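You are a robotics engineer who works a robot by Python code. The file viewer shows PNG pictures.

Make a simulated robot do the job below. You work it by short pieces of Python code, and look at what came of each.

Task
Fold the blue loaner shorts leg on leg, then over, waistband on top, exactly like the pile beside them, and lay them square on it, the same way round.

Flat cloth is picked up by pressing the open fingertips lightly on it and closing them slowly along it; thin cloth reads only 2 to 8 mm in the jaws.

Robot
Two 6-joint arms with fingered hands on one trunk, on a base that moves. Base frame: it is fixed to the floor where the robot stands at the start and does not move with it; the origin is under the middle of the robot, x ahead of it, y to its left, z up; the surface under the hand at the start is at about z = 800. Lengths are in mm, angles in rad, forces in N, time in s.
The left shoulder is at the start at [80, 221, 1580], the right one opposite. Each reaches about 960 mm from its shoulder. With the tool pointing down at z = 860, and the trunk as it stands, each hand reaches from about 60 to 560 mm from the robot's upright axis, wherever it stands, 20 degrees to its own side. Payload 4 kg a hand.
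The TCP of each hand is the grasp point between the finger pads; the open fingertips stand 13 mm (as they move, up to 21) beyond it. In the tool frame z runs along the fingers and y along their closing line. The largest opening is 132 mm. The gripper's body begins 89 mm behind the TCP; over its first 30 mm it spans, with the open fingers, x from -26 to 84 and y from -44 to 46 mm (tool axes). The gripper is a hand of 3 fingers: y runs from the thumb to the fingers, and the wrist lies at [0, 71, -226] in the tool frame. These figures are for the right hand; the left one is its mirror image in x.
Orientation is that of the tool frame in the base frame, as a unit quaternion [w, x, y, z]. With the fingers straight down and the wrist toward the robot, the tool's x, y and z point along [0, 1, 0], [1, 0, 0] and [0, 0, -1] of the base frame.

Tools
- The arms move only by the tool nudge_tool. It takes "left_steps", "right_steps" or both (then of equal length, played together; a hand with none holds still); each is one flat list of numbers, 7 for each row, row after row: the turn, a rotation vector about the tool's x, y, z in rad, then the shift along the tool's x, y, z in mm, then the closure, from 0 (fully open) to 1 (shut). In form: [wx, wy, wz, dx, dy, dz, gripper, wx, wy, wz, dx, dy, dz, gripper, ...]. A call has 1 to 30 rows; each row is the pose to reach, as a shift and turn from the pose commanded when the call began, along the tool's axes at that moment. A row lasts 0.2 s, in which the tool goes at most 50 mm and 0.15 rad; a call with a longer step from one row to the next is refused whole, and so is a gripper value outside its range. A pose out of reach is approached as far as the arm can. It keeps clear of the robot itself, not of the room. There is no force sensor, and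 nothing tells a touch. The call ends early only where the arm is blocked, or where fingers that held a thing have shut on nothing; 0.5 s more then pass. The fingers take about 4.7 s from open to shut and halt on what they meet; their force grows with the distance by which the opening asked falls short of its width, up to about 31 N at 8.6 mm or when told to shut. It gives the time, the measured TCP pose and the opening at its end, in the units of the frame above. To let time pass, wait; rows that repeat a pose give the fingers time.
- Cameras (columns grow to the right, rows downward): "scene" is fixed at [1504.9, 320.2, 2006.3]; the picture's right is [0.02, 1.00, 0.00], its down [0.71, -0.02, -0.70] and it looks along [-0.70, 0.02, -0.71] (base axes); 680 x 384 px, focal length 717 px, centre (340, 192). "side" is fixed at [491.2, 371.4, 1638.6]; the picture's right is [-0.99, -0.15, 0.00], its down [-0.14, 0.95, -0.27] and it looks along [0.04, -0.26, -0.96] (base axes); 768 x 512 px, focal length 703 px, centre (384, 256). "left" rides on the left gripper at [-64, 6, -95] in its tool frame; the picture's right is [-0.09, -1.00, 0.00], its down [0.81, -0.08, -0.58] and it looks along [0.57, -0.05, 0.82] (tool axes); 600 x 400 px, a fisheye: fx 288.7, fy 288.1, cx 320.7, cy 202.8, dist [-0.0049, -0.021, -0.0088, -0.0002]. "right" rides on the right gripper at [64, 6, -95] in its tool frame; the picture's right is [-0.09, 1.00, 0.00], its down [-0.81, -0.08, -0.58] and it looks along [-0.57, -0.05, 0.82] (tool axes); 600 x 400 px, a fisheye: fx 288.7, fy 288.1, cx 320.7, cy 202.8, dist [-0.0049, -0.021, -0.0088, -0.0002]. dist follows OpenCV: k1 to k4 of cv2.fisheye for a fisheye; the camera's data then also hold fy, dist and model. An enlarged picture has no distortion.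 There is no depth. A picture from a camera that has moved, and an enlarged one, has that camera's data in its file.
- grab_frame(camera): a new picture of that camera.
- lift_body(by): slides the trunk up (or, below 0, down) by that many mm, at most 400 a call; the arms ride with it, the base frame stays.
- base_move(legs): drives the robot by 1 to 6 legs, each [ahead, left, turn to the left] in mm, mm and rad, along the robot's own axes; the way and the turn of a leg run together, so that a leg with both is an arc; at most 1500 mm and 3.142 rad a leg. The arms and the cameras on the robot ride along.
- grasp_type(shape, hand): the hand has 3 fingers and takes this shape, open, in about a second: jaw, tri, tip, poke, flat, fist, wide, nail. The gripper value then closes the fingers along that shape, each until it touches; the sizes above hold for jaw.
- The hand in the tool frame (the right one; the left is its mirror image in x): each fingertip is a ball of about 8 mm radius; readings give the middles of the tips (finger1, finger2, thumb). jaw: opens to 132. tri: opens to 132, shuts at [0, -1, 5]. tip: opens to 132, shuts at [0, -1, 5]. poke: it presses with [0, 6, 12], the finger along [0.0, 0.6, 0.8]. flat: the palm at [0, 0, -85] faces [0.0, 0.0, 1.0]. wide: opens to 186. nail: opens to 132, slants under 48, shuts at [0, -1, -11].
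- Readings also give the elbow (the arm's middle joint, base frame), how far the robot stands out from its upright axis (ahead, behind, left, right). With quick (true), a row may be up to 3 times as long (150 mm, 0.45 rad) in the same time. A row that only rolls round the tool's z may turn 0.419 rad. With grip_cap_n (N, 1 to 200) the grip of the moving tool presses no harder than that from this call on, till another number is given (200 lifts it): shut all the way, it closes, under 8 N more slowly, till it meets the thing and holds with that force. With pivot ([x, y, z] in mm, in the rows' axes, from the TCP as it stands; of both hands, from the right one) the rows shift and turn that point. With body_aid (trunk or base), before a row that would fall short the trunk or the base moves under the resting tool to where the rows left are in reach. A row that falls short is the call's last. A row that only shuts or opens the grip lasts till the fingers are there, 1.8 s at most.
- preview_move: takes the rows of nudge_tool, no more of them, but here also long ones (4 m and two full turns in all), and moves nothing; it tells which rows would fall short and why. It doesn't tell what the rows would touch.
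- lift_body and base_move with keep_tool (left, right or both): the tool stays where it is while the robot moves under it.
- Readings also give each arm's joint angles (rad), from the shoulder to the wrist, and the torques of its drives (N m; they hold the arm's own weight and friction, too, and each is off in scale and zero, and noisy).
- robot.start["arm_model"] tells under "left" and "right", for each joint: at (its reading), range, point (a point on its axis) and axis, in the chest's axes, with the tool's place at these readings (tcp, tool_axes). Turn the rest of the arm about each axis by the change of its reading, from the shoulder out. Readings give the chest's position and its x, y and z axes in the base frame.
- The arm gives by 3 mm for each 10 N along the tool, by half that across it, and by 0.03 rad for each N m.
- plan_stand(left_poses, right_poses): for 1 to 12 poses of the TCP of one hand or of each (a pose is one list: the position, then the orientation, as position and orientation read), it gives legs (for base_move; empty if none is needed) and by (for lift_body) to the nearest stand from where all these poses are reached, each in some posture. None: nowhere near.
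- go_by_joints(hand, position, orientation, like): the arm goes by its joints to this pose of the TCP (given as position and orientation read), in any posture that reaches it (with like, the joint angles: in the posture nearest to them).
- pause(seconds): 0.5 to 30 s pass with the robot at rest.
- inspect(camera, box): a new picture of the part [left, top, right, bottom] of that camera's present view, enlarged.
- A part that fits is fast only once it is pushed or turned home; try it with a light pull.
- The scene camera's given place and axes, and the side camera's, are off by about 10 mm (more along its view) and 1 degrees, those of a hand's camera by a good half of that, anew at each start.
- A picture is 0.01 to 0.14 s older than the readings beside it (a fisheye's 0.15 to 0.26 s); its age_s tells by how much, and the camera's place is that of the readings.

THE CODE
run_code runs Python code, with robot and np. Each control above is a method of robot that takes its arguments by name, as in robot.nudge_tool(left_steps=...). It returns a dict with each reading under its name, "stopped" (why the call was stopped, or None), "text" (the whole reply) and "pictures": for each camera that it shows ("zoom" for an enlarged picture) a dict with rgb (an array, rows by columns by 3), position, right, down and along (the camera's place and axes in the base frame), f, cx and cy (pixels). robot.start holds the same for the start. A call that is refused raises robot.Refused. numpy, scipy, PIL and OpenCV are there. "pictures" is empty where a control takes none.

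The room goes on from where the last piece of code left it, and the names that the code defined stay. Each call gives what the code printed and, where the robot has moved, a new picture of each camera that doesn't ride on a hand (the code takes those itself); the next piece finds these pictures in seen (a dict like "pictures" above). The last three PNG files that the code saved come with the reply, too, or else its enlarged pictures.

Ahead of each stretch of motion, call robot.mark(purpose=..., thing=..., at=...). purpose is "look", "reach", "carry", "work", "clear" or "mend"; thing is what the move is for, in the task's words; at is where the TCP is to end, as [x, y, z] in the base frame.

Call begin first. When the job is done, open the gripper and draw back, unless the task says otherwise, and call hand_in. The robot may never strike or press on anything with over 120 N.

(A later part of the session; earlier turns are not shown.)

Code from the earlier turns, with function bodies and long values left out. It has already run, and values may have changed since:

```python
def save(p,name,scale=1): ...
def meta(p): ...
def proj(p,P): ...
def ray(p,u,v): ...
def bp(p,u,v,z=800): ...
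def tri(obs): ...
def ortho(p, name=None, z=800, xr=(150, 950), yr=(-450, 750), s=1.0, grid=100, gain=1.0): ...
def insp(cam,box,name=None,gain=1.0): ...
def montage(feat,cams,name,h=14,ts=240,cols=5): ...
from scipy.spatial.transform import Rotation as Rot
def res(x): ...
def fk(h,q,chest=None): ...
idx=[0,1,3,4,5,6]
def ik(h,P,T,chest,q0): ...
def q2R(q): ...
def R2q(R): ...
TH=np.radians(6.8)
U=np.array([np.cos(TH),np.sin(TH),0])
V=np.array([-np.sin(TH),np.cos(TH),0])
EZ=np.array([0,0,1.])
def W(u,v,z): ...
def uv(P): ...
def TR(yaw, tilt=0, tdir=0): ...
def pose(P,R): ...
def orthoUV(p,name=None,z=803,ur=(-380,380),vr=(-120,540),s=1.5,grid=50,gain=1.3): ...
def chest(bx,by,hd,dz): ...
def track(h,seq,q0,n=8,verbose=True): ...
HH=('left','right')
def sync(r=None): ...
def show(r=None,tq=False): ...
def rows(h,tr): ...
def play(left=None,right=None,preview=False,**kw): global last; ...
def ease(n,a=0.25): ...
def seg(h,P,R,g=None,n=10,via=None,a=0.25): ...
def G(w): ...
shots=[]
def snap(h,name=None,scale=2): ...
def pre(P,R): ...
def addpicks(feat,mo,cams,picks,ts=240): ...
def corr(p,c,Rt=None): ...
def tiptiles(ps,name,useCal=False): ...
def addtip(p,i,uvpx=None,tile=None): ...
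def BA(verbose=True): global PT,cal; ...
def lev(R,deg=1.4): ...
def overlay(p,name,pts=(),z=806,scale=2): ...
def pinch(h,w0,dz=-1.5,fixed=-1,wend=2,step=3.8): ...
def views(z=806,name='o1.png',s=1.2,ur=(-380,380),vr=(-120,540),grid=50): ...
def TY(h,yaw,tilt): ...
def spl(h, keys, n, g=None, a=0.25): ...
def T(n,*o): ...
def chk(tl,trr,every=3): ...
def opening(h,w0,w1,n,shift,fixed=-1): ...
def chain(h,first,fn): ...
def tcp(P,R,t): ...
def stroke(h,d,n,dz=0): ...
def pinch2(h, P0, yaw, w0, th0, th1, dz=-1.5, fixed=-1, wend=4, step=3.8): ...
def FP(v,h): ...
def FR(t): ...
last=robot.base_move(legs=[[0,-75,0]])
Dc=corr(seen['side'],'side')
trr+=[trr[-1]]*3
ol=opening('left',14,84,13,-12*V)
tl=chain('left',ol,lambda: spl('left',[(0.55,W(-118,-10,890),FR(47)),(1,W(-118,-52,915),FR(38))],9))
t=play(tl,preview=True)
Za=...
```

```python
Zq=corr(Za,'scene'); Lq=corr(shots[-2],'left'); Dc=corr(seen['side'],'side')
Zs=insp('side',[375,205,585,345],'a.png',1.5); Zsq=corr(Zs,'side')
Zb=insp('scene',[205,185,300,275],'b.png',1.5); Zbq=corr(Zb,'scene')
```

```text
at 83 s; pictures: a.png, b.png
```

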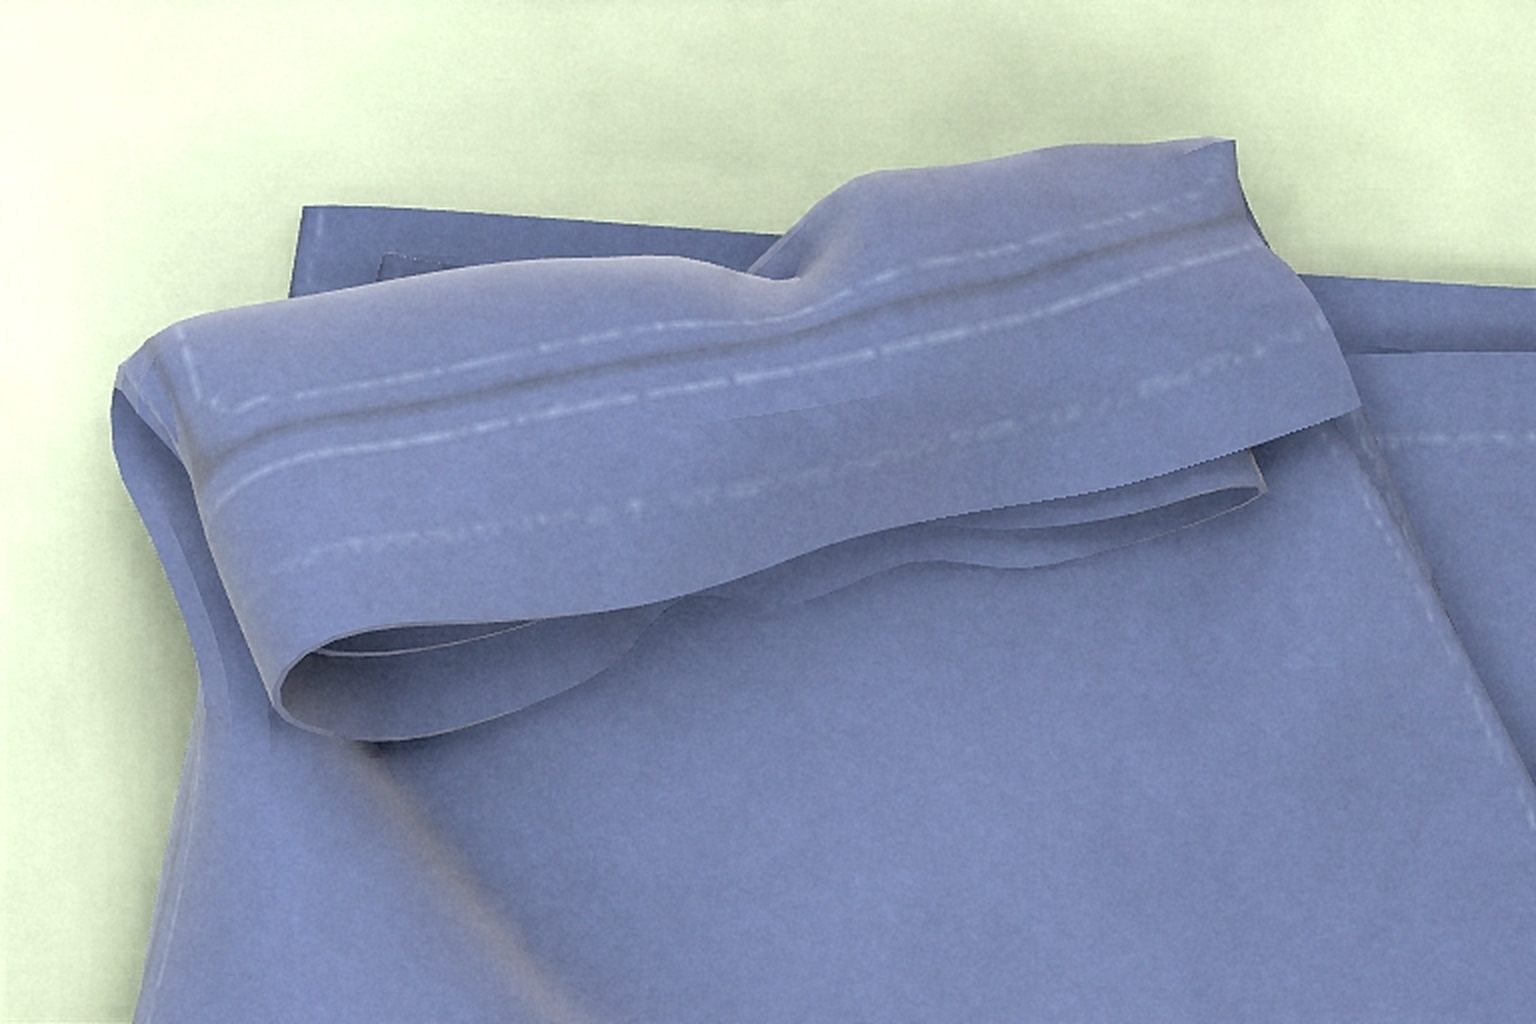

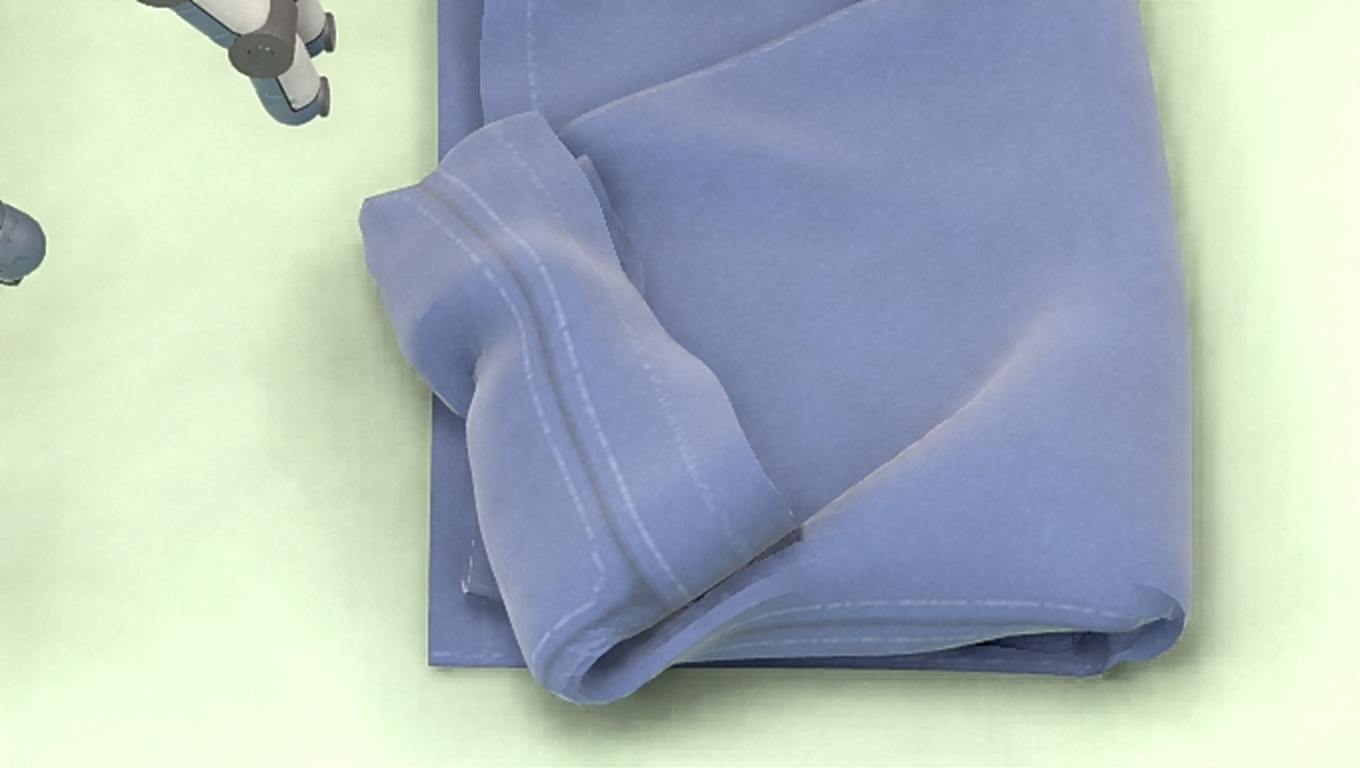

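```python
T('outer top',(Zsq,1361/2,408/2),(Zbq,538/2,112/2)); T('outer low',(Zsq,1266/2,491/2),(Zbq,586/2,156/2)); T('centre',(Zsq,277/2,700/2),(Zbq,790/2,515/2))
T('roll outer',(Zsq,1235/2,140/2),(Zbq,364/2,200/2)); T('roll centre',(Zsq,117/2,370/2),(Zbq,560/2,690/2))
print([uv(bp(Zsq,u/2,v/2,z)) for u,v,z in[(380,742,828),(600,672,822),(760,607,820),(560,617,845),(760,572,850)]])
```

```text
outer top [-204.9   43.4  829.9] [np.float64(0.4), np.float64(0.3)]
outer low [-190.4   56.1  825.5] [np.float64(0.6), np.float64(0.6)]
centre [-29.9 102.2 852.5] [np.float64(0.3), np.float64(0.2)]
roll outer [-188.1   -5.2  818.9] [np.float64(0.4), np.float64(0.3)]
roll centre [ -3.6  41.9 824.6] [np.float64(0.8), np.float64(0.8)]
[array([-47.1, 103.5, 828. ]), array([-82.6,  89.5, 822. ]), array([-108.7,   77.4,  820. ]), array([-74. ,  85.9, 845. ]), array([-104.8,   78.7,  850. ])]
at 83 s; pictures: none, as the robot has not moved
```

```python
Rk=TR(84,-18,84); tipm=np.array([0,60,5.]); wk=104
def K(v,z,R=Rk): return tcp(W(-72-0.1*(110-v),v,z),R,tipm)
t1=spl('left',[(0.4,W(-95,25,925),TR(85,8,85)),(0.75,K(128,875),Rk),(1,K(122,837),Rk)],15,g=G(wk))
tl=chain('left',t1,lambda: spl('left',[(0.22,K(92,837),Rk),(0.5,K(55,850),Rk),(0.78,K(15,862),Rk),(1,K(-15,866),Rk)],13))
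thumb=np.array([uv(P+R@np.array([0,-61,4])) for P,R,g in tl]); print(thumb[::2])
chk(tl,None); t=play(tl,preview=True); print(t[:300])
if t.startswith('every'):
    robot.mark(purpose='mend',thing='unroll the waistband of the shorts',at=[float(a) for a in tl[-1][0]])
    play(tl); show(); snap('left','L.png'); Za=insp('scene',[150,130,370,300],'a.png',1.3)
```

```text
[[-120.6  -95.5  875.9]
 [-115.5  -79.8  887.1]
 [-106.5  -52.7  902.9]
 [ -97.   -25.8  915.9]
 [ -85.6    4.   916.5]
 [ -82.2   13.8  906.2]
 [ -82.5   10.7  883.9]
 [ -82.8    7.9  875.3]
 [ -83.7   -0.8  875.3]
 [ -86.1  -25.4  875.5]
 [ -88.8  -52.2  885.7]
 [ -91.7  -81.   895.7]
 [ -94.6 -110.   902.2]
 [ -96.3 -127.   904.2]]
left err 0.0 min [-0.64  0.47  0.95  0.05 -1.67  1.49] max [-0.04  0.68  1.34  1.02 -1.41  2.14] step 0.12 elbow [-402.8  166.9 1119. ] zmin 1107 wrist [ -76.    66.  1081.8]
every row is in reach
left fingertips at the last pose, as now bent (base frame): [[455.0, 73.0, 869.0], [431.0, 72.0, 869.0], [444.0, -23.0, 901.0]]
t 88.8 stopped None base [-164.3, 34.1, 0.122] chest z 1424.1
  l uv [-90.4 -69.5 888.4] err [-0.1  0.7 -0.9] rot [0.001 0.001 0.002] w 104.3 q [-0.31  0.51  1.08  1.   -1.41  1.69]
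    tips [[-12.1, 60.1, 4.1], [11.8, 59.5, 5.8], [0.1, -61.5, 4.2]] tip z [866.0, 864.6, 903.4] 
  r uv [-359.5  -70.1  910. ] err [ 0.5 -0.1  0. ] rot [ 0.004 -0.005 -0.003] w 65.3 q [-0.35 -0.49  2.32  0.56 -1.34  1.88]
    tips [[11.5, 41.1, 5.3], [-12.0, 41.4, 5.6], [0.0, -41.3, 4.0]] tip z [907.8, 901.3, 906.3]
at 89 s; pictures: scene, side, L.png, a.png
```

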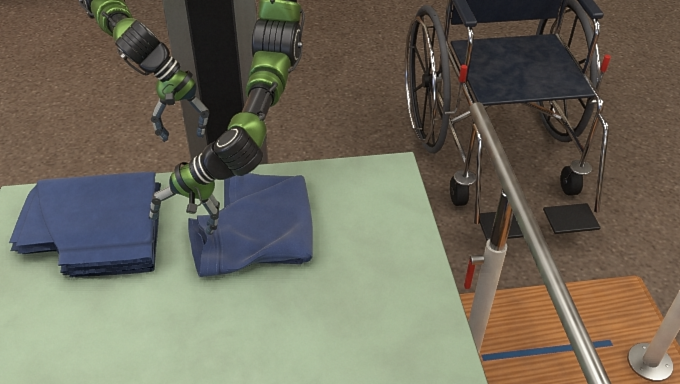

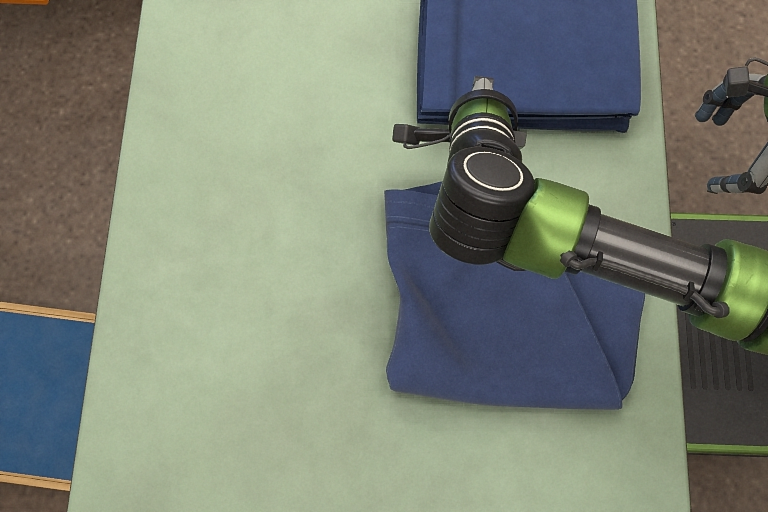

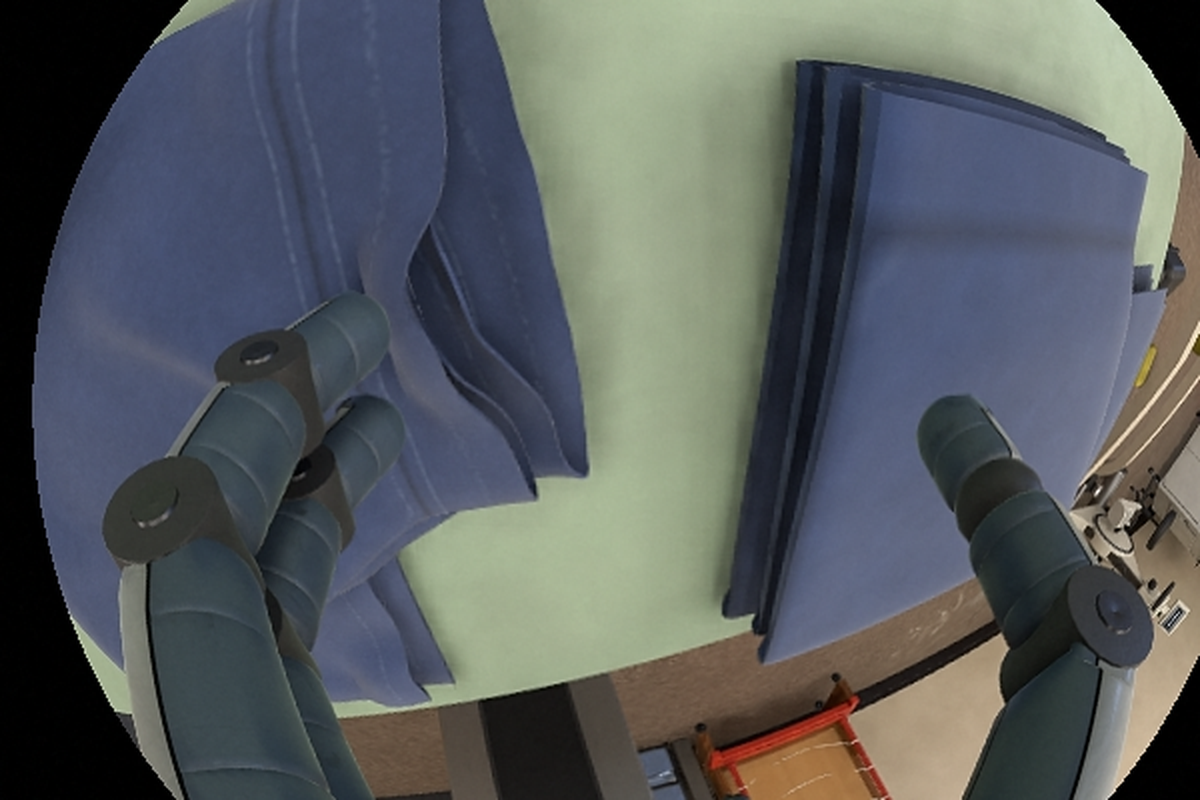

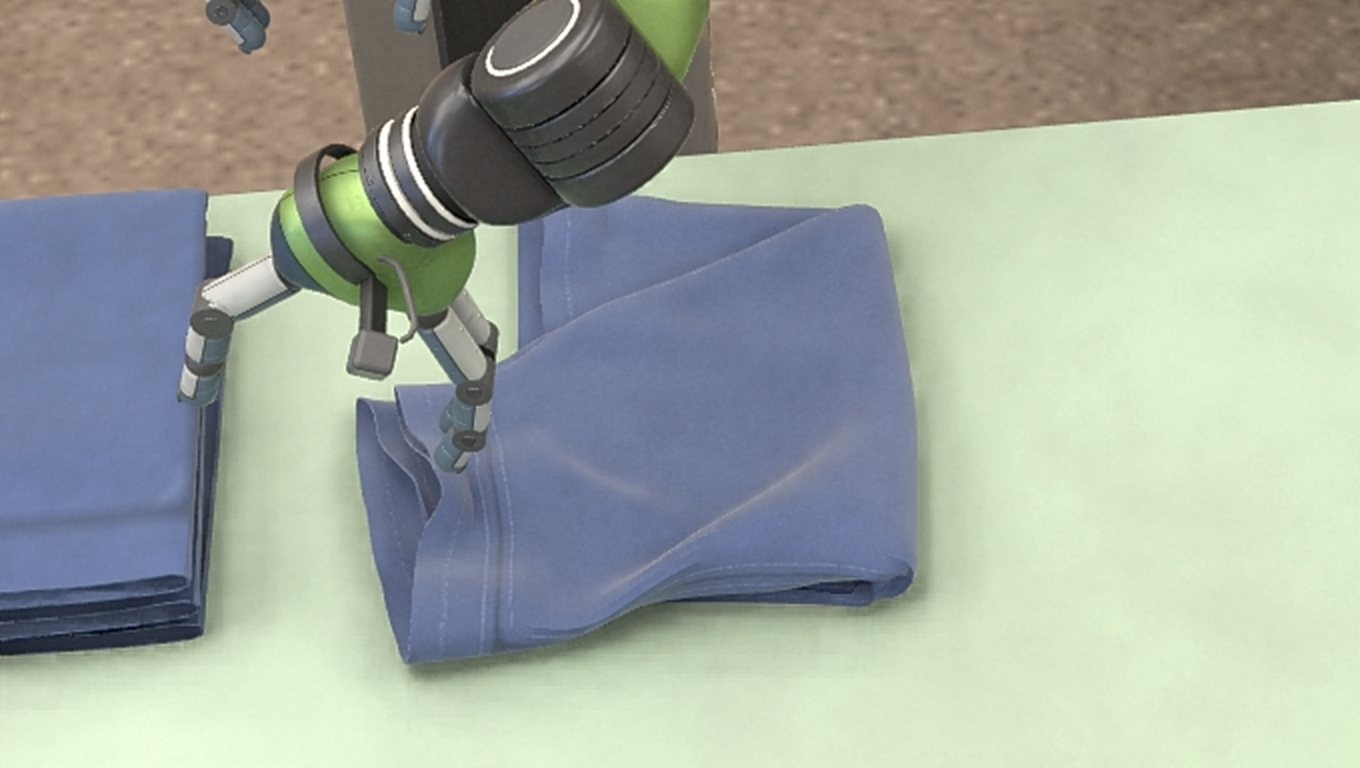

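```python
HS=91.
def pair(mu,mv,z,rot,tilt,roll=0):
    # rot: 0 = as it lies, 90 = as the pile; tilt: fingers lean toward the open end; roll: lean toward +u
    a=np.radians(rot); d=np.cos(a)*U+np.sin(a)*V; M=W(mu,mv,z)
    Rr=Rot.from_rotvec(np.cross(-EZ,U)*np.radians(roll)).as_matrix()
    return (M+HS*d,Rr@TR(90+rot,tilt,-90+rot)),(M-HS*d,Rr@TR(-90+rot,tilt,-90+rot))
def bchest(bu,bv,dz):
    p=W(bu,bv,0); return chest(p[0],p[1],TH,dz)
def sim(seq,n=6):
    q={h:np.array(last[h+'_joint angles']) for h in HH}
    for k in range(len(seq)):
        worst={h:0 for h in HH}; dmin=1e9
        for t in (np.linspace(0,1,n+1)[1:] if k else [1]):
            a=np.array(seq[max(k-1,0)][1:],float)*(1-t)+np.array(seq[k][1:],float)*t
            ps=pair(*a[:6]); ch=bchest(*a[6:]); pl={}
            for h,(P,R) in zip(HH,ps):
                q[h],e=ik(h,P,R,ch,q[h]); worst[h]=max(worst[h],e); pts=fk(h,q[h],ch)[2]
                pl[h]=np.vstack([np.linspace(pts[1],pts[3],8),np.linspace(pts[3],pts[5],8),np.linspace(pts[5],P-110*R[:,2],5)])
            dmin=min(dmin,np.linalg.norm(pl['left'][:,None]-pl['right'][None],axis=-1).min())
        print(seq[k][0].ljust(6),*['%s e%.0f %s'%(h[0],worst[h],np.round(q[h][idx],2)) for h in HH],'gap %.0f'%dmin)
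print(uv(np.array(last['robot x, y, heading'][:2]+[0])))
b0=(-693,10)
for up,back in((0,60),(120,60)):
    print(up,back); d=-155+up; b1=(-693-back,-278)
    sim([('pinch',-141,165,818,0,0,0,*b0,-155),('lift',-135,120,930,10,15,8,*b0,-155),('trunk',-135,120,930+up,10,15,8,*b0,d),('mid',-100,60,1090,45,30,12,*b0,d),('turn',-40+back,10,1115,90,45,0,*b0,d),('ride',-40,-278,1115,90,45,0,*b1,d),('down',-160,-278,980,90,50,0,*b1,d),('end',-265,-278,875,90,60,0,*b1,d),('out',-370,-278,900,90,55,0,*b1,d)])
```

```text
[-692.8    9.4    0. ]
0 60
pinch  l e0 [ 0.01  0.55  0.89  0.7  -1.48  1.48] r e0 [-0.68  0.29  1.29  0.58 -1.17  2.13] gap 143
lift   l e0 [ 0.06  0.38  1.39  0.96 -1.51  1.69] r e0 [-0.71  0.27  1.67  0.29 -1.61  2.14] gap 134
trunk  l e0 [ 0.06  0.38  1.39  0.96 -1.51  1.69] r e0 [-0.71  0.27  1.67  0.29 -1.61  2.14] gap 136
mid    l e0 [ 0.04  0.21  1.93  0.91 -1.08  2.25] r e51 [-0.61  0.28  1.99  0.03 -2.01  1.4 ] gap 148
turn   l e71 [-0.14  0.23  1.89  0.11 -0.61  3.  ] r e60 [-0.25  0.57  1.61 -0.03 -2.01  0.23] gap 182
ride   l e71 [-0.14  0.23  1.89  0.11 -0.61  3.  ] r e36 [-0.25  0.57  1.61 -0.03 -2.01  0.23] gap 182
down   l e70 [-0.17 -0.2   1.91  0.16 -0.11  3.  ] r e29 [-0.33  0.12  1.92 -0.06 -1.88  0.31] gap 182
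end    l e66 [-0.63 -0.37  1.64  0.98  0.78  2.21] r e0 [-0.49 -0.27  1.94 -0.16 -1.36  0.5 ] gap 182
out    l e0 [-1.04 -0.58  1.91  1.34  1.08  1.9 ] r e0 [-0.69 -0.48  2.2  -0.16 -1.52  0.69] gap 182
120 60
pinch  l e0 [ 0.01  0.55  0.89  0.7  -1.48  1.48] r e0 [-0.68  0.29  1.29  0.58 -1.17  2.13] gap 143
lift   l e0 [ 0.06  0.38  1.39  0.96 -1.51  1.69] r e0 [-0.71  0.27  1.67  0.29 -1.61  2.14] gap 134
trunk  l e0 [ 0.06  0.38  1.39  0.96 -1.51  1.69] r e0 [-0.71  0.27  1.67  0.29 -1.61  2.14] gap 136
mid    l e0 [ 0.04  0.12  1.69  1.1  -0.89  1.91] r e0 [-0.59  0.21  1.83  0.06 -1.9   1.39] gap 150
turn   l e62 [-0.15  0.14  1.64  0.15 -0.27  3.  ] r e0 [-0.25  0.48  1.47 -0.02 -1.87  0.24] gap 182
ride   l e62 [-0.15  0.14  1.64  0.15 -0.27  3.  ] r e0 [-0.25  0.48  1.47 -0.02 -1.87  0.24] gap 182
down   l e62 [-0.41 -0.13  1.52  1.19  0.45  1.99] r e0 [-0.33  0.06  1.63 -0.06 -1.53  0.33] gap 182
end    l e0 [-0.64 -0.17  1.07  0.75  1.03  2.57] r e0 [-0.49 -0.22  1.53 -0.19 -1.02  0.56] gap 182
out    l e0 [-1.04 -0.42  1.42  1.19  1.18  2.24] r e0 [-0.69 -0.44  1.82 -0.18 -1.19  0.74] gap 182
at 89 s; pictures: none, as the robot has not moved
```

```python
def pair(mu,mv,z,rot,tilt,roll=0,dl=0,tl_off=0):
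    a=np.radians(rot); d=np.cos(a)*U+np.sin(a)*V; M=W(mu,mv,z)
    Rr=Rot.from_rotvec(np.cross(-EZ,U)*np.radians(roll)).as_matrix()
    return (M+HS*d,Rr@TR(90+rot+dl,tilt+tl_off,-90+rot+dl)),(M-HS*d,Rr@TR(-90+rot,tilt,-90+rot))
def sim(seq,n=8):
    q={h:np.array(last[h+'_joint angles']) for h in HH}
    for k in range(len(seq)):
        worst={h:0 for h in HH}; dmin=1e9; stp=0
        for t in (np.linspace(0,1,n+1)[1:] if k else [1]):
            a=np.array(seq[max(k-1,0)][1:],float)*(1-t)+np.array(seq[k][1:],float)*t
            ps=pair(*a[:8]); ch=bchest(*a[8:]); pl={}
            for h,(P,R) in zip(HH,ps):
                q0=q[h]; q[h],e=ik(h,P,R,ch,q[h]); worst[h]=max(worst[h],e); pts=fk(h,q[h],ch)[2]; stp=max(stp,np.abs(q0-q[h]).max())
                pl[h]=np.vstack([np.linspace(pts[1],pts[3],8),np.linspace(pts[3],pts[5],8),np.linspace(pts[5],P-110*R[:,2],5)])
            dmin=min(dmin,np.linalg.norm(pl['left'][:,None]-pl['right'][None],axis=-1).min())
        print(seq[k][0].ljust(6),*['%s e%.0f %s'%(h[0],worst[h],np.round(q[h][idx],2)) for h in HH],'gap %.0f step %.2f'%(dmin,stp))
for bv,dl,bu in((-380,-18,-753),(-450,-12,-753),(-400,-20,-700)):
    print(bv,dl,bu); up=120; d=-155+up; b1=(bu,bv); dv=bv-10; back=-693-bu
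    sim([('pinch',-141,165,818,0,0,0,-6,0,*b0,-155),('lift',-135,120,930,8,15,8,-6,0,*b0,-155),('trunk',-135,120,930+up,8,15,8,-6,0,*b0,d),('mid',-90,120,1090,45,30,12,-10,-5,*b0,d),('turn',-40+back,-278-dv,1115,90,42,0,dl,-10,*b0,d),('ride',-40,-278,1115,90,42,0,dl,-10,*b1,d),('down',-160,-278,980,90,48,0,dl,-5,*b1,d),('end',-265,-278,875,90,55,0,dl,0,*b1,d),('out',-370,-278,900,90,50,0,dl,0,*b1,d)])
```

```text
-380 -18 -753
pinch  l e0 [ 0.01  0.58  0.84  0.69 -1.53  1.39] r e0 [-0.68  0.29  1.29  0.58 -1.17  2.13] gap 145 step 1.04
lift   l e0 [ 0.05  0.43  1.32  0.97 -1.61  1.6 ] r e0 [-0.72  0.28  1.67  0.28 -1.6   2.17] gap 132 step 0.08
trunk  l e0 [ 0.05  0.43  1.32  0.97 -1.61  1.6 ] r e0 [-0.72  0.28  1.67  0.28 -1.6   2.17] gap 133 step 0.00
mid    l e0 [ 0.18  0.24  1.58  1.12 -1.2   1.81] r e0 [-0.68  0.32  1.67  0.05 -1.85  1.47] gap 143 step 0.10
turn   l e0 [ 0.06  0.24  1.66  0.54 -0.75  2.61] r e0 [-0.41  0.61  1.28 -0.01 -1.86  0.41] gap 191 step 0.14
ride   l e0 [ 0.06  0.24  1.66  0.54 -0.75  2.61] r e0 [-0.41  0.61  1.28 -0.01 -1.86  0.41] gap 201 step 0.00
down   l e0 [ 0.12 -0.15  1.62  1.5  -0.43  1.6 ] r e0 [-0.54  0.2   1.48 -0.07 -1.56  0.53] gap 202 step 0.21
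end    l e0 [ 0.22 -0.27  1.22  2.41 -0.86  0.58] r e0 [-0.73 -0.04  1.4  -0.19 -1.18  0.78] gap 206 step 0.19
out    l e0 [ 0.41 -0.56  1.56  2.12 -0.88  0.81] r e0 [-0.93 -0.22  1.69 -0.14 -1.37  0.95] gap 208 step 0.05
-450 -12 -753
pinch  l e0 [ 0.01  0.58  0.84  0.69 -1.53  1.39] r e0 [-0.68  0.29  1.29  0.58 -1.17  2.13] gap 145 step 1.04
lift   l e0 [ 0.05  0.43  1.32  0.97 -1.61  1.6 ] r e0 [-0.72  0.28  1.67  0.28 -1.6   2.17] gap 132 step 0.08
trunk  l e0 [ 0.05  0.43  1.32  0.97 -1.61  1.6 ] r e0 [-0.72  0.28  1.67  0.28 -1.6   2.17] gap 133 step 0.00
mid    l e0 [ 0.18  0.24  1.58  1.12 -1.2   1.81] r e0 [-0.68  0.32  1.67  0.05 -1.85  1.47] gap 143 step 0.10
turn   l e0 [ 0.17  0.25  1.66  0.55 -0.75  2.6 ] r e0 [-0.52  0.71  1.1  -0.02 -1.78  0.51] gap 190 step 0.14
ride   l e0 [ 0.17  0.25  1.66  0.55 -0.75  2.6 ] r e0 [-0.52  0.71  1.1  -0.02 -1.78  0.51] gap 195 step 0.00
down   l e0 [ 0.27 -0.14  1.61  1.5  -0.48  1.59] r e0 [-0.66  0.31  1.32 -0.08 -1.52  0.66] gap 196 step 0.19
end    l e0 [ 0.45 -0.24  1.21  2.27 -0.93  0.68] r e0 [-0.86  0.1   1.24 -0.21 -1.18  0.92] gap 198 step 0.17
out    l e0 [ 0.79 -0.51  1.54  1.89 -1.09  0.95] r e0 [-1.05 -0.07  1.55 -0.15 -1.39  1.07] gap 200 step 0.06
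-400 -20 -700
pinch  l e0 [ 0.01  0.58  0.84  0.69 -1.53  1.39] r e0 [-0.68  0.29  1.29  0.58 -1.17  2.13] gap 145 step 1.04
lift   l e0 [ 0.05  0.43  1.32  0.97 -1.61  1.6 ] r e0 [-0.72  0.28  1.67  0.28 -1.6   2.17] gap 132 step 0.08
trunk  l e0 [ 0.05  0.43  1.32  0.97 -1.61  1.6 ] r e0 [-0.72  0.28  1.67  0.28 -1.6   2.17] gap 133 step 0.00
mid    l e0 [ 0.18  0.24  1.58  1.12 -1.2   1.81] r e0 [-0.68  0.32  1.67  0.05 -1.85  1.47] gap 143 step 0.10
turn   l e0 [ 0.13  0.12  1.83  0.63 -0.84  2.52] r e0 [-0.48  0.5   1.46 -0.02 -1.93  0.48] gap 191 step 0.13
ride   l e0 [ 0.13  0.12  1.83  0.63 -0.84  2.52] r e0 [-0.48  0.5   1.46 -0.02 -1.93  0.48] gap 203 step 0.00
down   l e0 [ 0.23 -0.27  1.72  1.52 -0.58  1.55] r e0 [-0.64  0.11  1.59 -0.08 -1.59  0.64] gap 204 step 0.17
end    l e0 [ 0.46 -0.35  1.29  2.16 -1.05  0.74] r e0 [-0.88 -0.1   1.47 -0.21 -1.21  0.94] gap 209 step 0.15
out    l e0 [ 1.01 -0.6   1.57  1.69 -1.39  0.96] r e0 [-1.12 -0.25  1.72 -0.16 -1.39  1.15] gap 206 step 0.12
at 89 s; pictures: none, as the robot has not moved
```

```python
Rlast=[p for p in shots if p['cam']=='right'][-1]
orthoUV(corr(Rlast,'right'),'o1.png',z=0,ur=(-1400,200),vr=(-1400,600),s=0.5,grid=200)
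def straddle(h,I,yaw,w,dh,maxl=14):
    # inner digit's tip at I; outer tip dh lower; left: thumb inside, right: fingers inside
    f=np.array([0,w/2+8,5.3]); t=np.array([0,-w/2-9,4.1]); inner,outer=(t,f) if h=='left' else (f,t)
    best=None
    for th in np.arange(-maxl,maxl+.01,0.1):
        R=lev(TR(yaw),th); e=abs((R@(inner-outer))[2]-dh)
        if best is None or e<best[0]: best=(e,R)
    R=best[1]; return I-R@inner,R
w0=56
PLf,RLf=straddle('left',W(-53,155,818),84,w0,8); PRf,RRf=straddle('right',W(-232,157,818),-90,w0,8)
print(uv(PLf),uv(PRf))
tl=spl('left',[(0.5,W(-62,90,915),TR(84,-10,84)),(0.85,PLf+62*EZ,RLf),(1,PLf+42*EZ,RLf)],16,g=G(w0))
trr=spl('right',[(0.3,W(-345,-35,908),TY('right',-92,13)),(0.85,PRf+55*EZ-8*U-12*V,RRf),(1,PRf+42*EZ,RRf)],16,g=G(w0))
chk(tl,trr); t=play(tl,trr,preview=True); print(t[:300])
t2=robot.preview_move(left_steps=rows('left',tl+[(PLf,RLf,G(w0))]),right_steps=rows('right',trr+[(PRf,RRf,G(w0))]))['text']; print(t2[:300])
```

```text
[-49.1 192.  818.7] [-232.   193.4  818.7]
left err 0.0 min [-0.3   0.51  0.95  0.78 -1.74  1.4 ] max [ 0.09  0.57  1.18  1.   -1.41  1.7 ] step 0.06 elbow [-378.4  252.9 1130.9] zmin 1116 wrist [ -39.6  282.8 1078.6]
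right err 0.0 min [-0.76 -0.47  1.28  0.41 -1.41  1.88] max [-0.35  0.4   2.31  0.56 -1.29  2.31] step 0.17 elbow [-481.5  -85.6 1093.2] zmin 1047 wrist [-232.1  151.5 1093.5]
every row is in reach
left fingertips at the last pose, as now bent (base frame): [[465.0, 351.0, 850.0], [441.0, 351.0, 849.0], [454.0, 231.0, 862.0]]
right fingertips at the last pose, as now bent (base frame): [[288.0, 232.0, 861.0], [264.0, 229.0, 861.0], [266.0, 312.0, 852.0]]
every row is in reach
left fingertips at the last pose, as now bent (base frame): [[465.0, 351.0, 808.0], [441.0, 351.0, 807.0], [454.0, 231.0, 820.0]]
right fingertips at the last pose, as now bent (base frame): [[288.0, 232.0, 819.0], [265.0, 229.0, 819.0], [267.0, 312.0, 810.0]]
at 89 s; pictures: scene, side, o1.png
```

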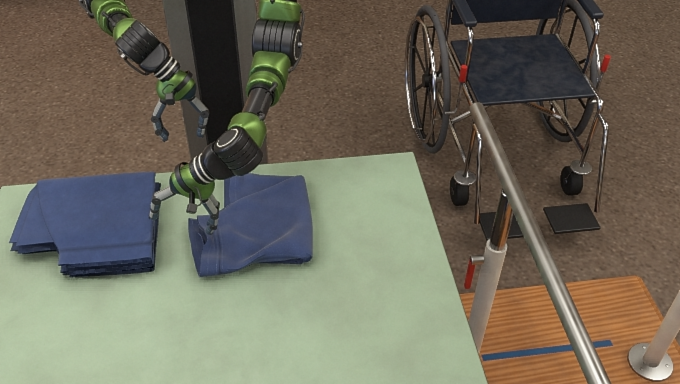

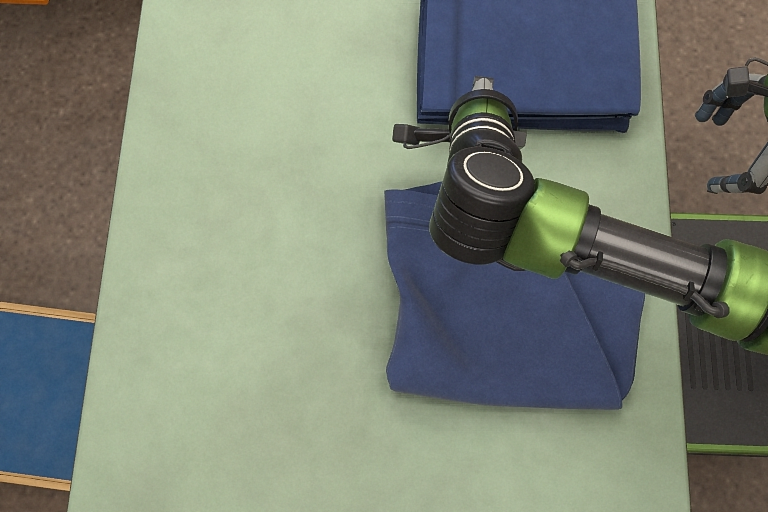

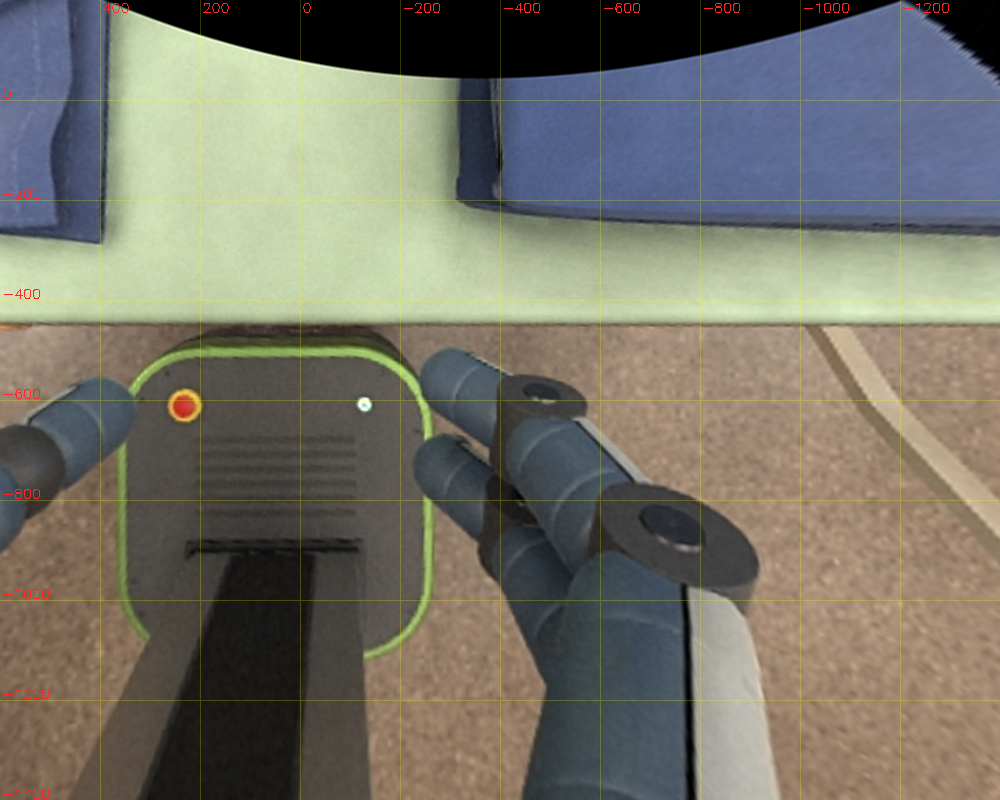

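```python
Zr=insp('right',[500,100,600,260],'b.png',1.2)
rs=[p for p in shots if p['cam']=='right']
print([(i,uv(p['position']).round().tolist()) for i,p in enumerate(rs)])
robot.mark(purpose='reach',thing='fold of the folded shorts',at=[float(a) for a in PRf])
play(tl,trr); show(); L7=snap('left'); R7=snap('right'); overlay(L7,'L.png',z=806); overlay(R7,'R.png',z=806)
```

```text
[(0, [46.0, -16.0, 1093.0]), (1, [116.0, -191.0, 1061.0]), (2, [247.0, 22.0, 1062.0]), (3, [365.0, 39.0, 926.0]), (4, [364.0, 37.0, 910.0]), (5, [362.0, 56.0, 907.0]), (6, [153.0, 54.0, 1121.0]), (7, [-122.0, 54.0, 1121.0]), (8, [-84.0, 64.0, 1162.0]), (9, [-43.0, 68.0, 1183.0]), (10, [-198.0, 72.0, 1078.0]), (11, [-348.0, 66.0, 932.0]), (12, [-384.0, 43.0, 972.0]), (13, [-248.0, 109.0, 934.0]), (14, [-247.0, 93.0, 933.0]), (15, [-245.0, 60.0, 933.0]), (16, [-323.0, 122.0, 1027.0]), (17, [-324.0, -77.0, 1017.0]), (18, [-324.0, -78.0, 1017.0])]
t 93.2 stopped None base [-164.3, 34.1, 0.122] chest z 1424.1
  l uv [-49.5 192.  859.9] err [-0.4 -0.1 -0.8] rot [-0.002  0.001 -0.002] w 55.1 q [ 0.08  0.55  1.    0.78 -1.69  1.42]
    tips [[-11.9, 34.7, 6.1], [12.0, 36.5, 4.9], [-0.2, -37.7, 4.2]] tip z [850.6, 851.6, 859.3] 
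  r uv [-232.1  194.   860.8] err [-0.1  0.6  0.1] rot [-0.003 -0.003 -0.002] w 56.1 q [-0.76  0.38  1.32  0.41 -1.3   2.31]
    tips [[12.1, 35.8, 5.1], [-11.8, 36.4, 5.1], [0.1, -36.5, 3.2]] tip z [860.4, 860.4, 852.9]
at 93 s; pictures: scene, side, b.png, L.png, R.png
```

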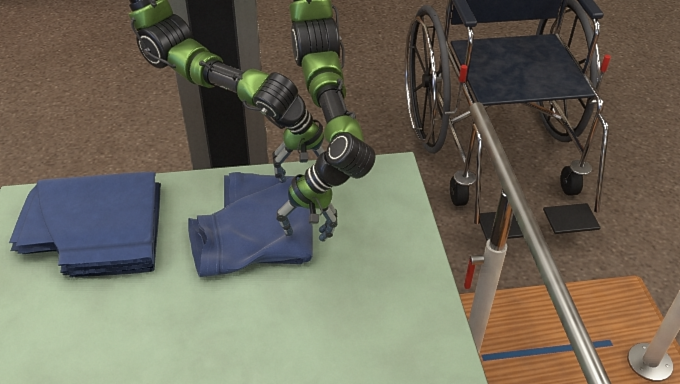

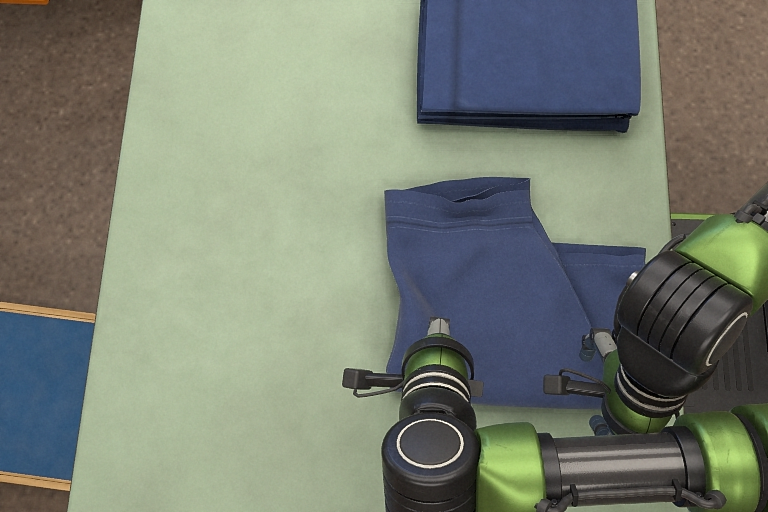

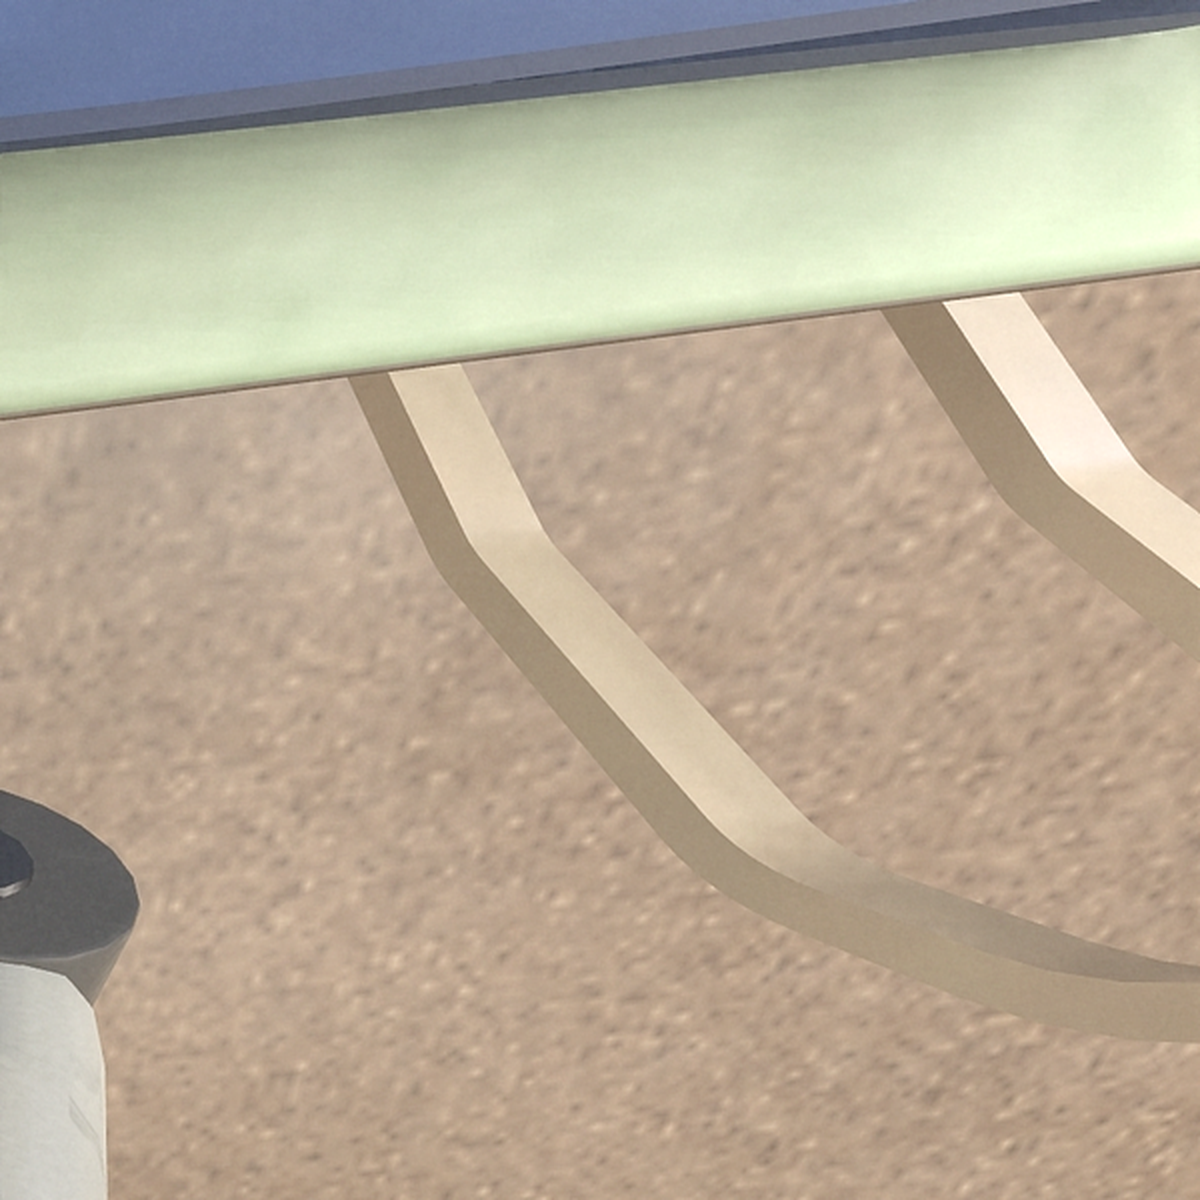

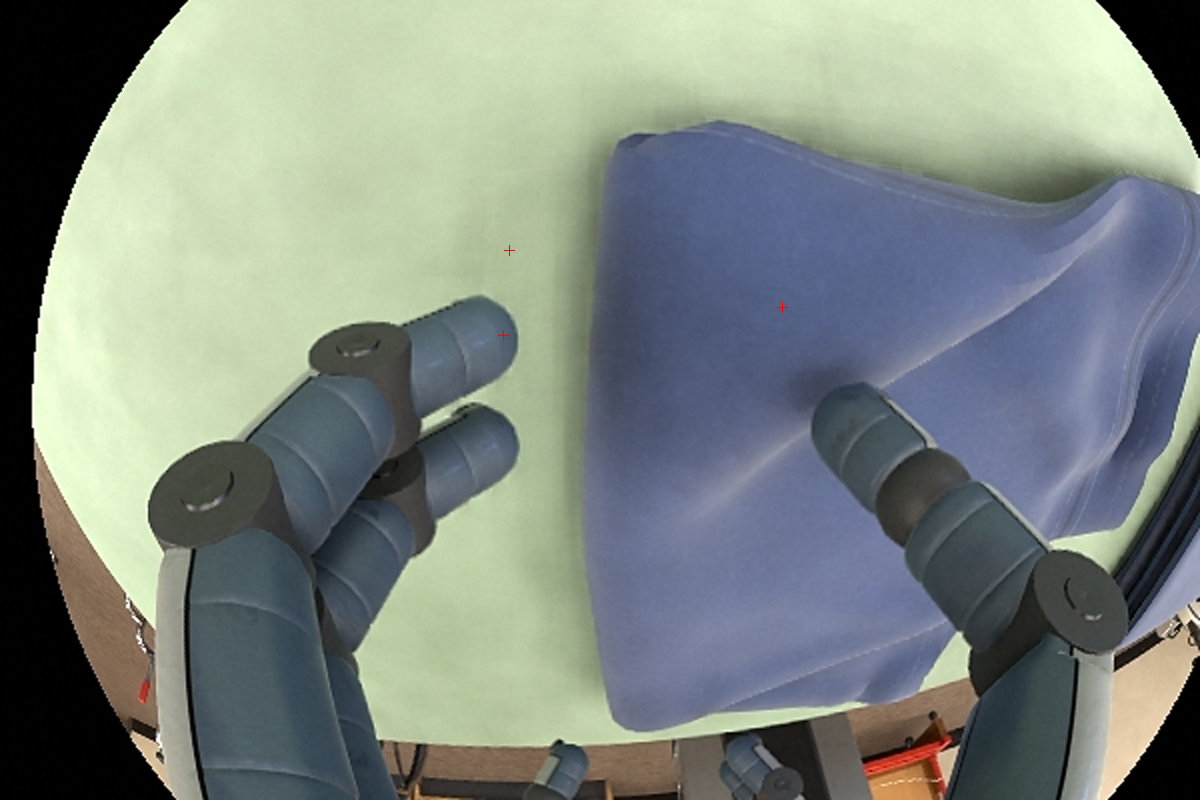

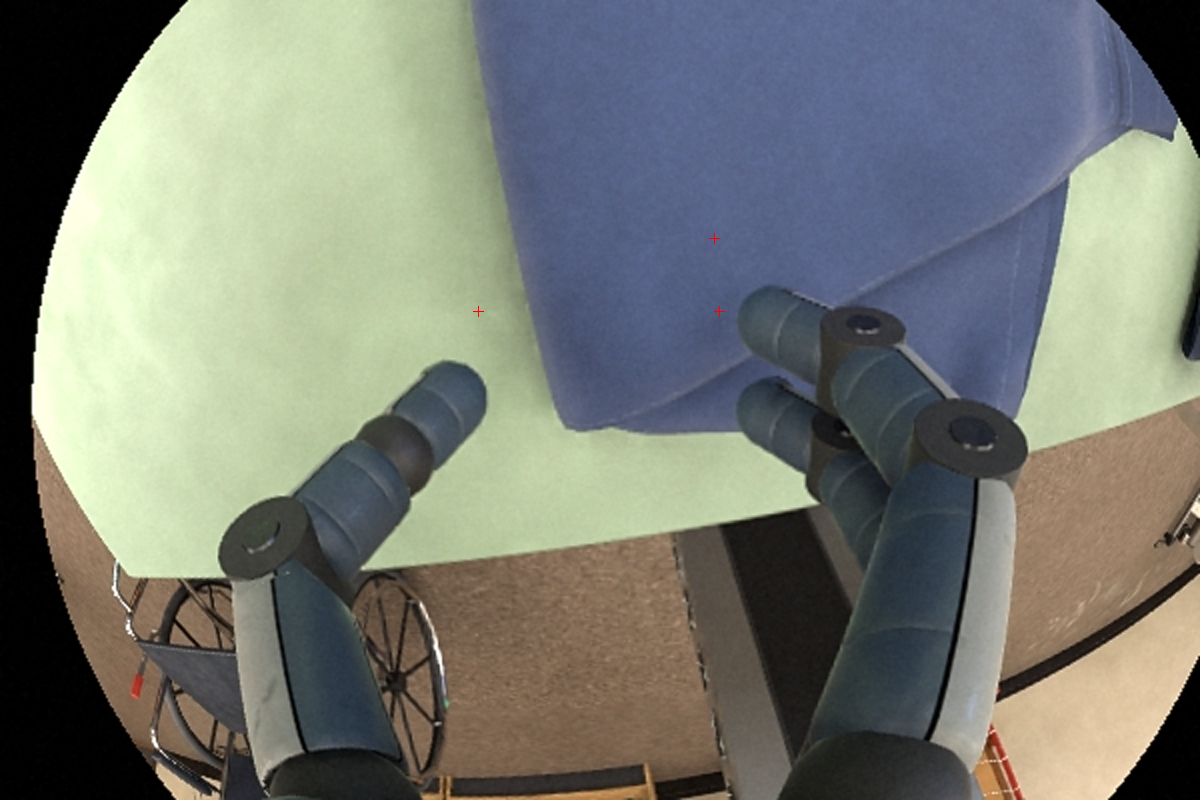

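```python
IL=W(-53,153,815.8); IR=W(-228,156,815.8)
PLf,RLf=straddle('left',IL,84,w0,6.8); PRf,RRf=straddle('right',IR,-90,w0,6.8)
play(seg('left',PLf,RLf,n=6),seg('right',PRf,RRf,n=6)); show(tq=True); snap('left','L.png'); snap('right','R.png');
```

```text
t 94.9 stopped None base [-164.3, 34.1, 0.122] chest z 1424.2
  l uv [-49.  190.2 818.1] err [0.1 0.2 1.1] rot [-0.007  0.002 -0.002] w 55.1 q [ 0.08  0.59  0.82  0.76 -1.58  1.32]
    tips [[-11.9, 34.7, 6.1], [12.0, 36.5, 4.9], [-0.2, -37.7, 4.2]] tip z [809.1, 810.2, 817.1] ('tq', [-0.38, 20.89, -0.55, 5.98, 0.31, -0.25, -0.05])
  r uv [-228.4  192.8  819. ] err [-0.4  0.4  1.9] rot [-0.004 -0.002 -0.002] w 55.8 q [-0.75  0.39  1.18  0.44 -1.18  2.24]
    tips [[12.1, 35.8, 5.1], [-11.8, 36.4, 5.1], [0.1, -36.5, 3.2]] tip z [818.0, 818.1, 811.7] ('tq', [1.51, 21.65, -0.09, 6.46, 0.14, 0.16, -0.06])
at 95 s; pictures: scene, side, L.png, R.png
```

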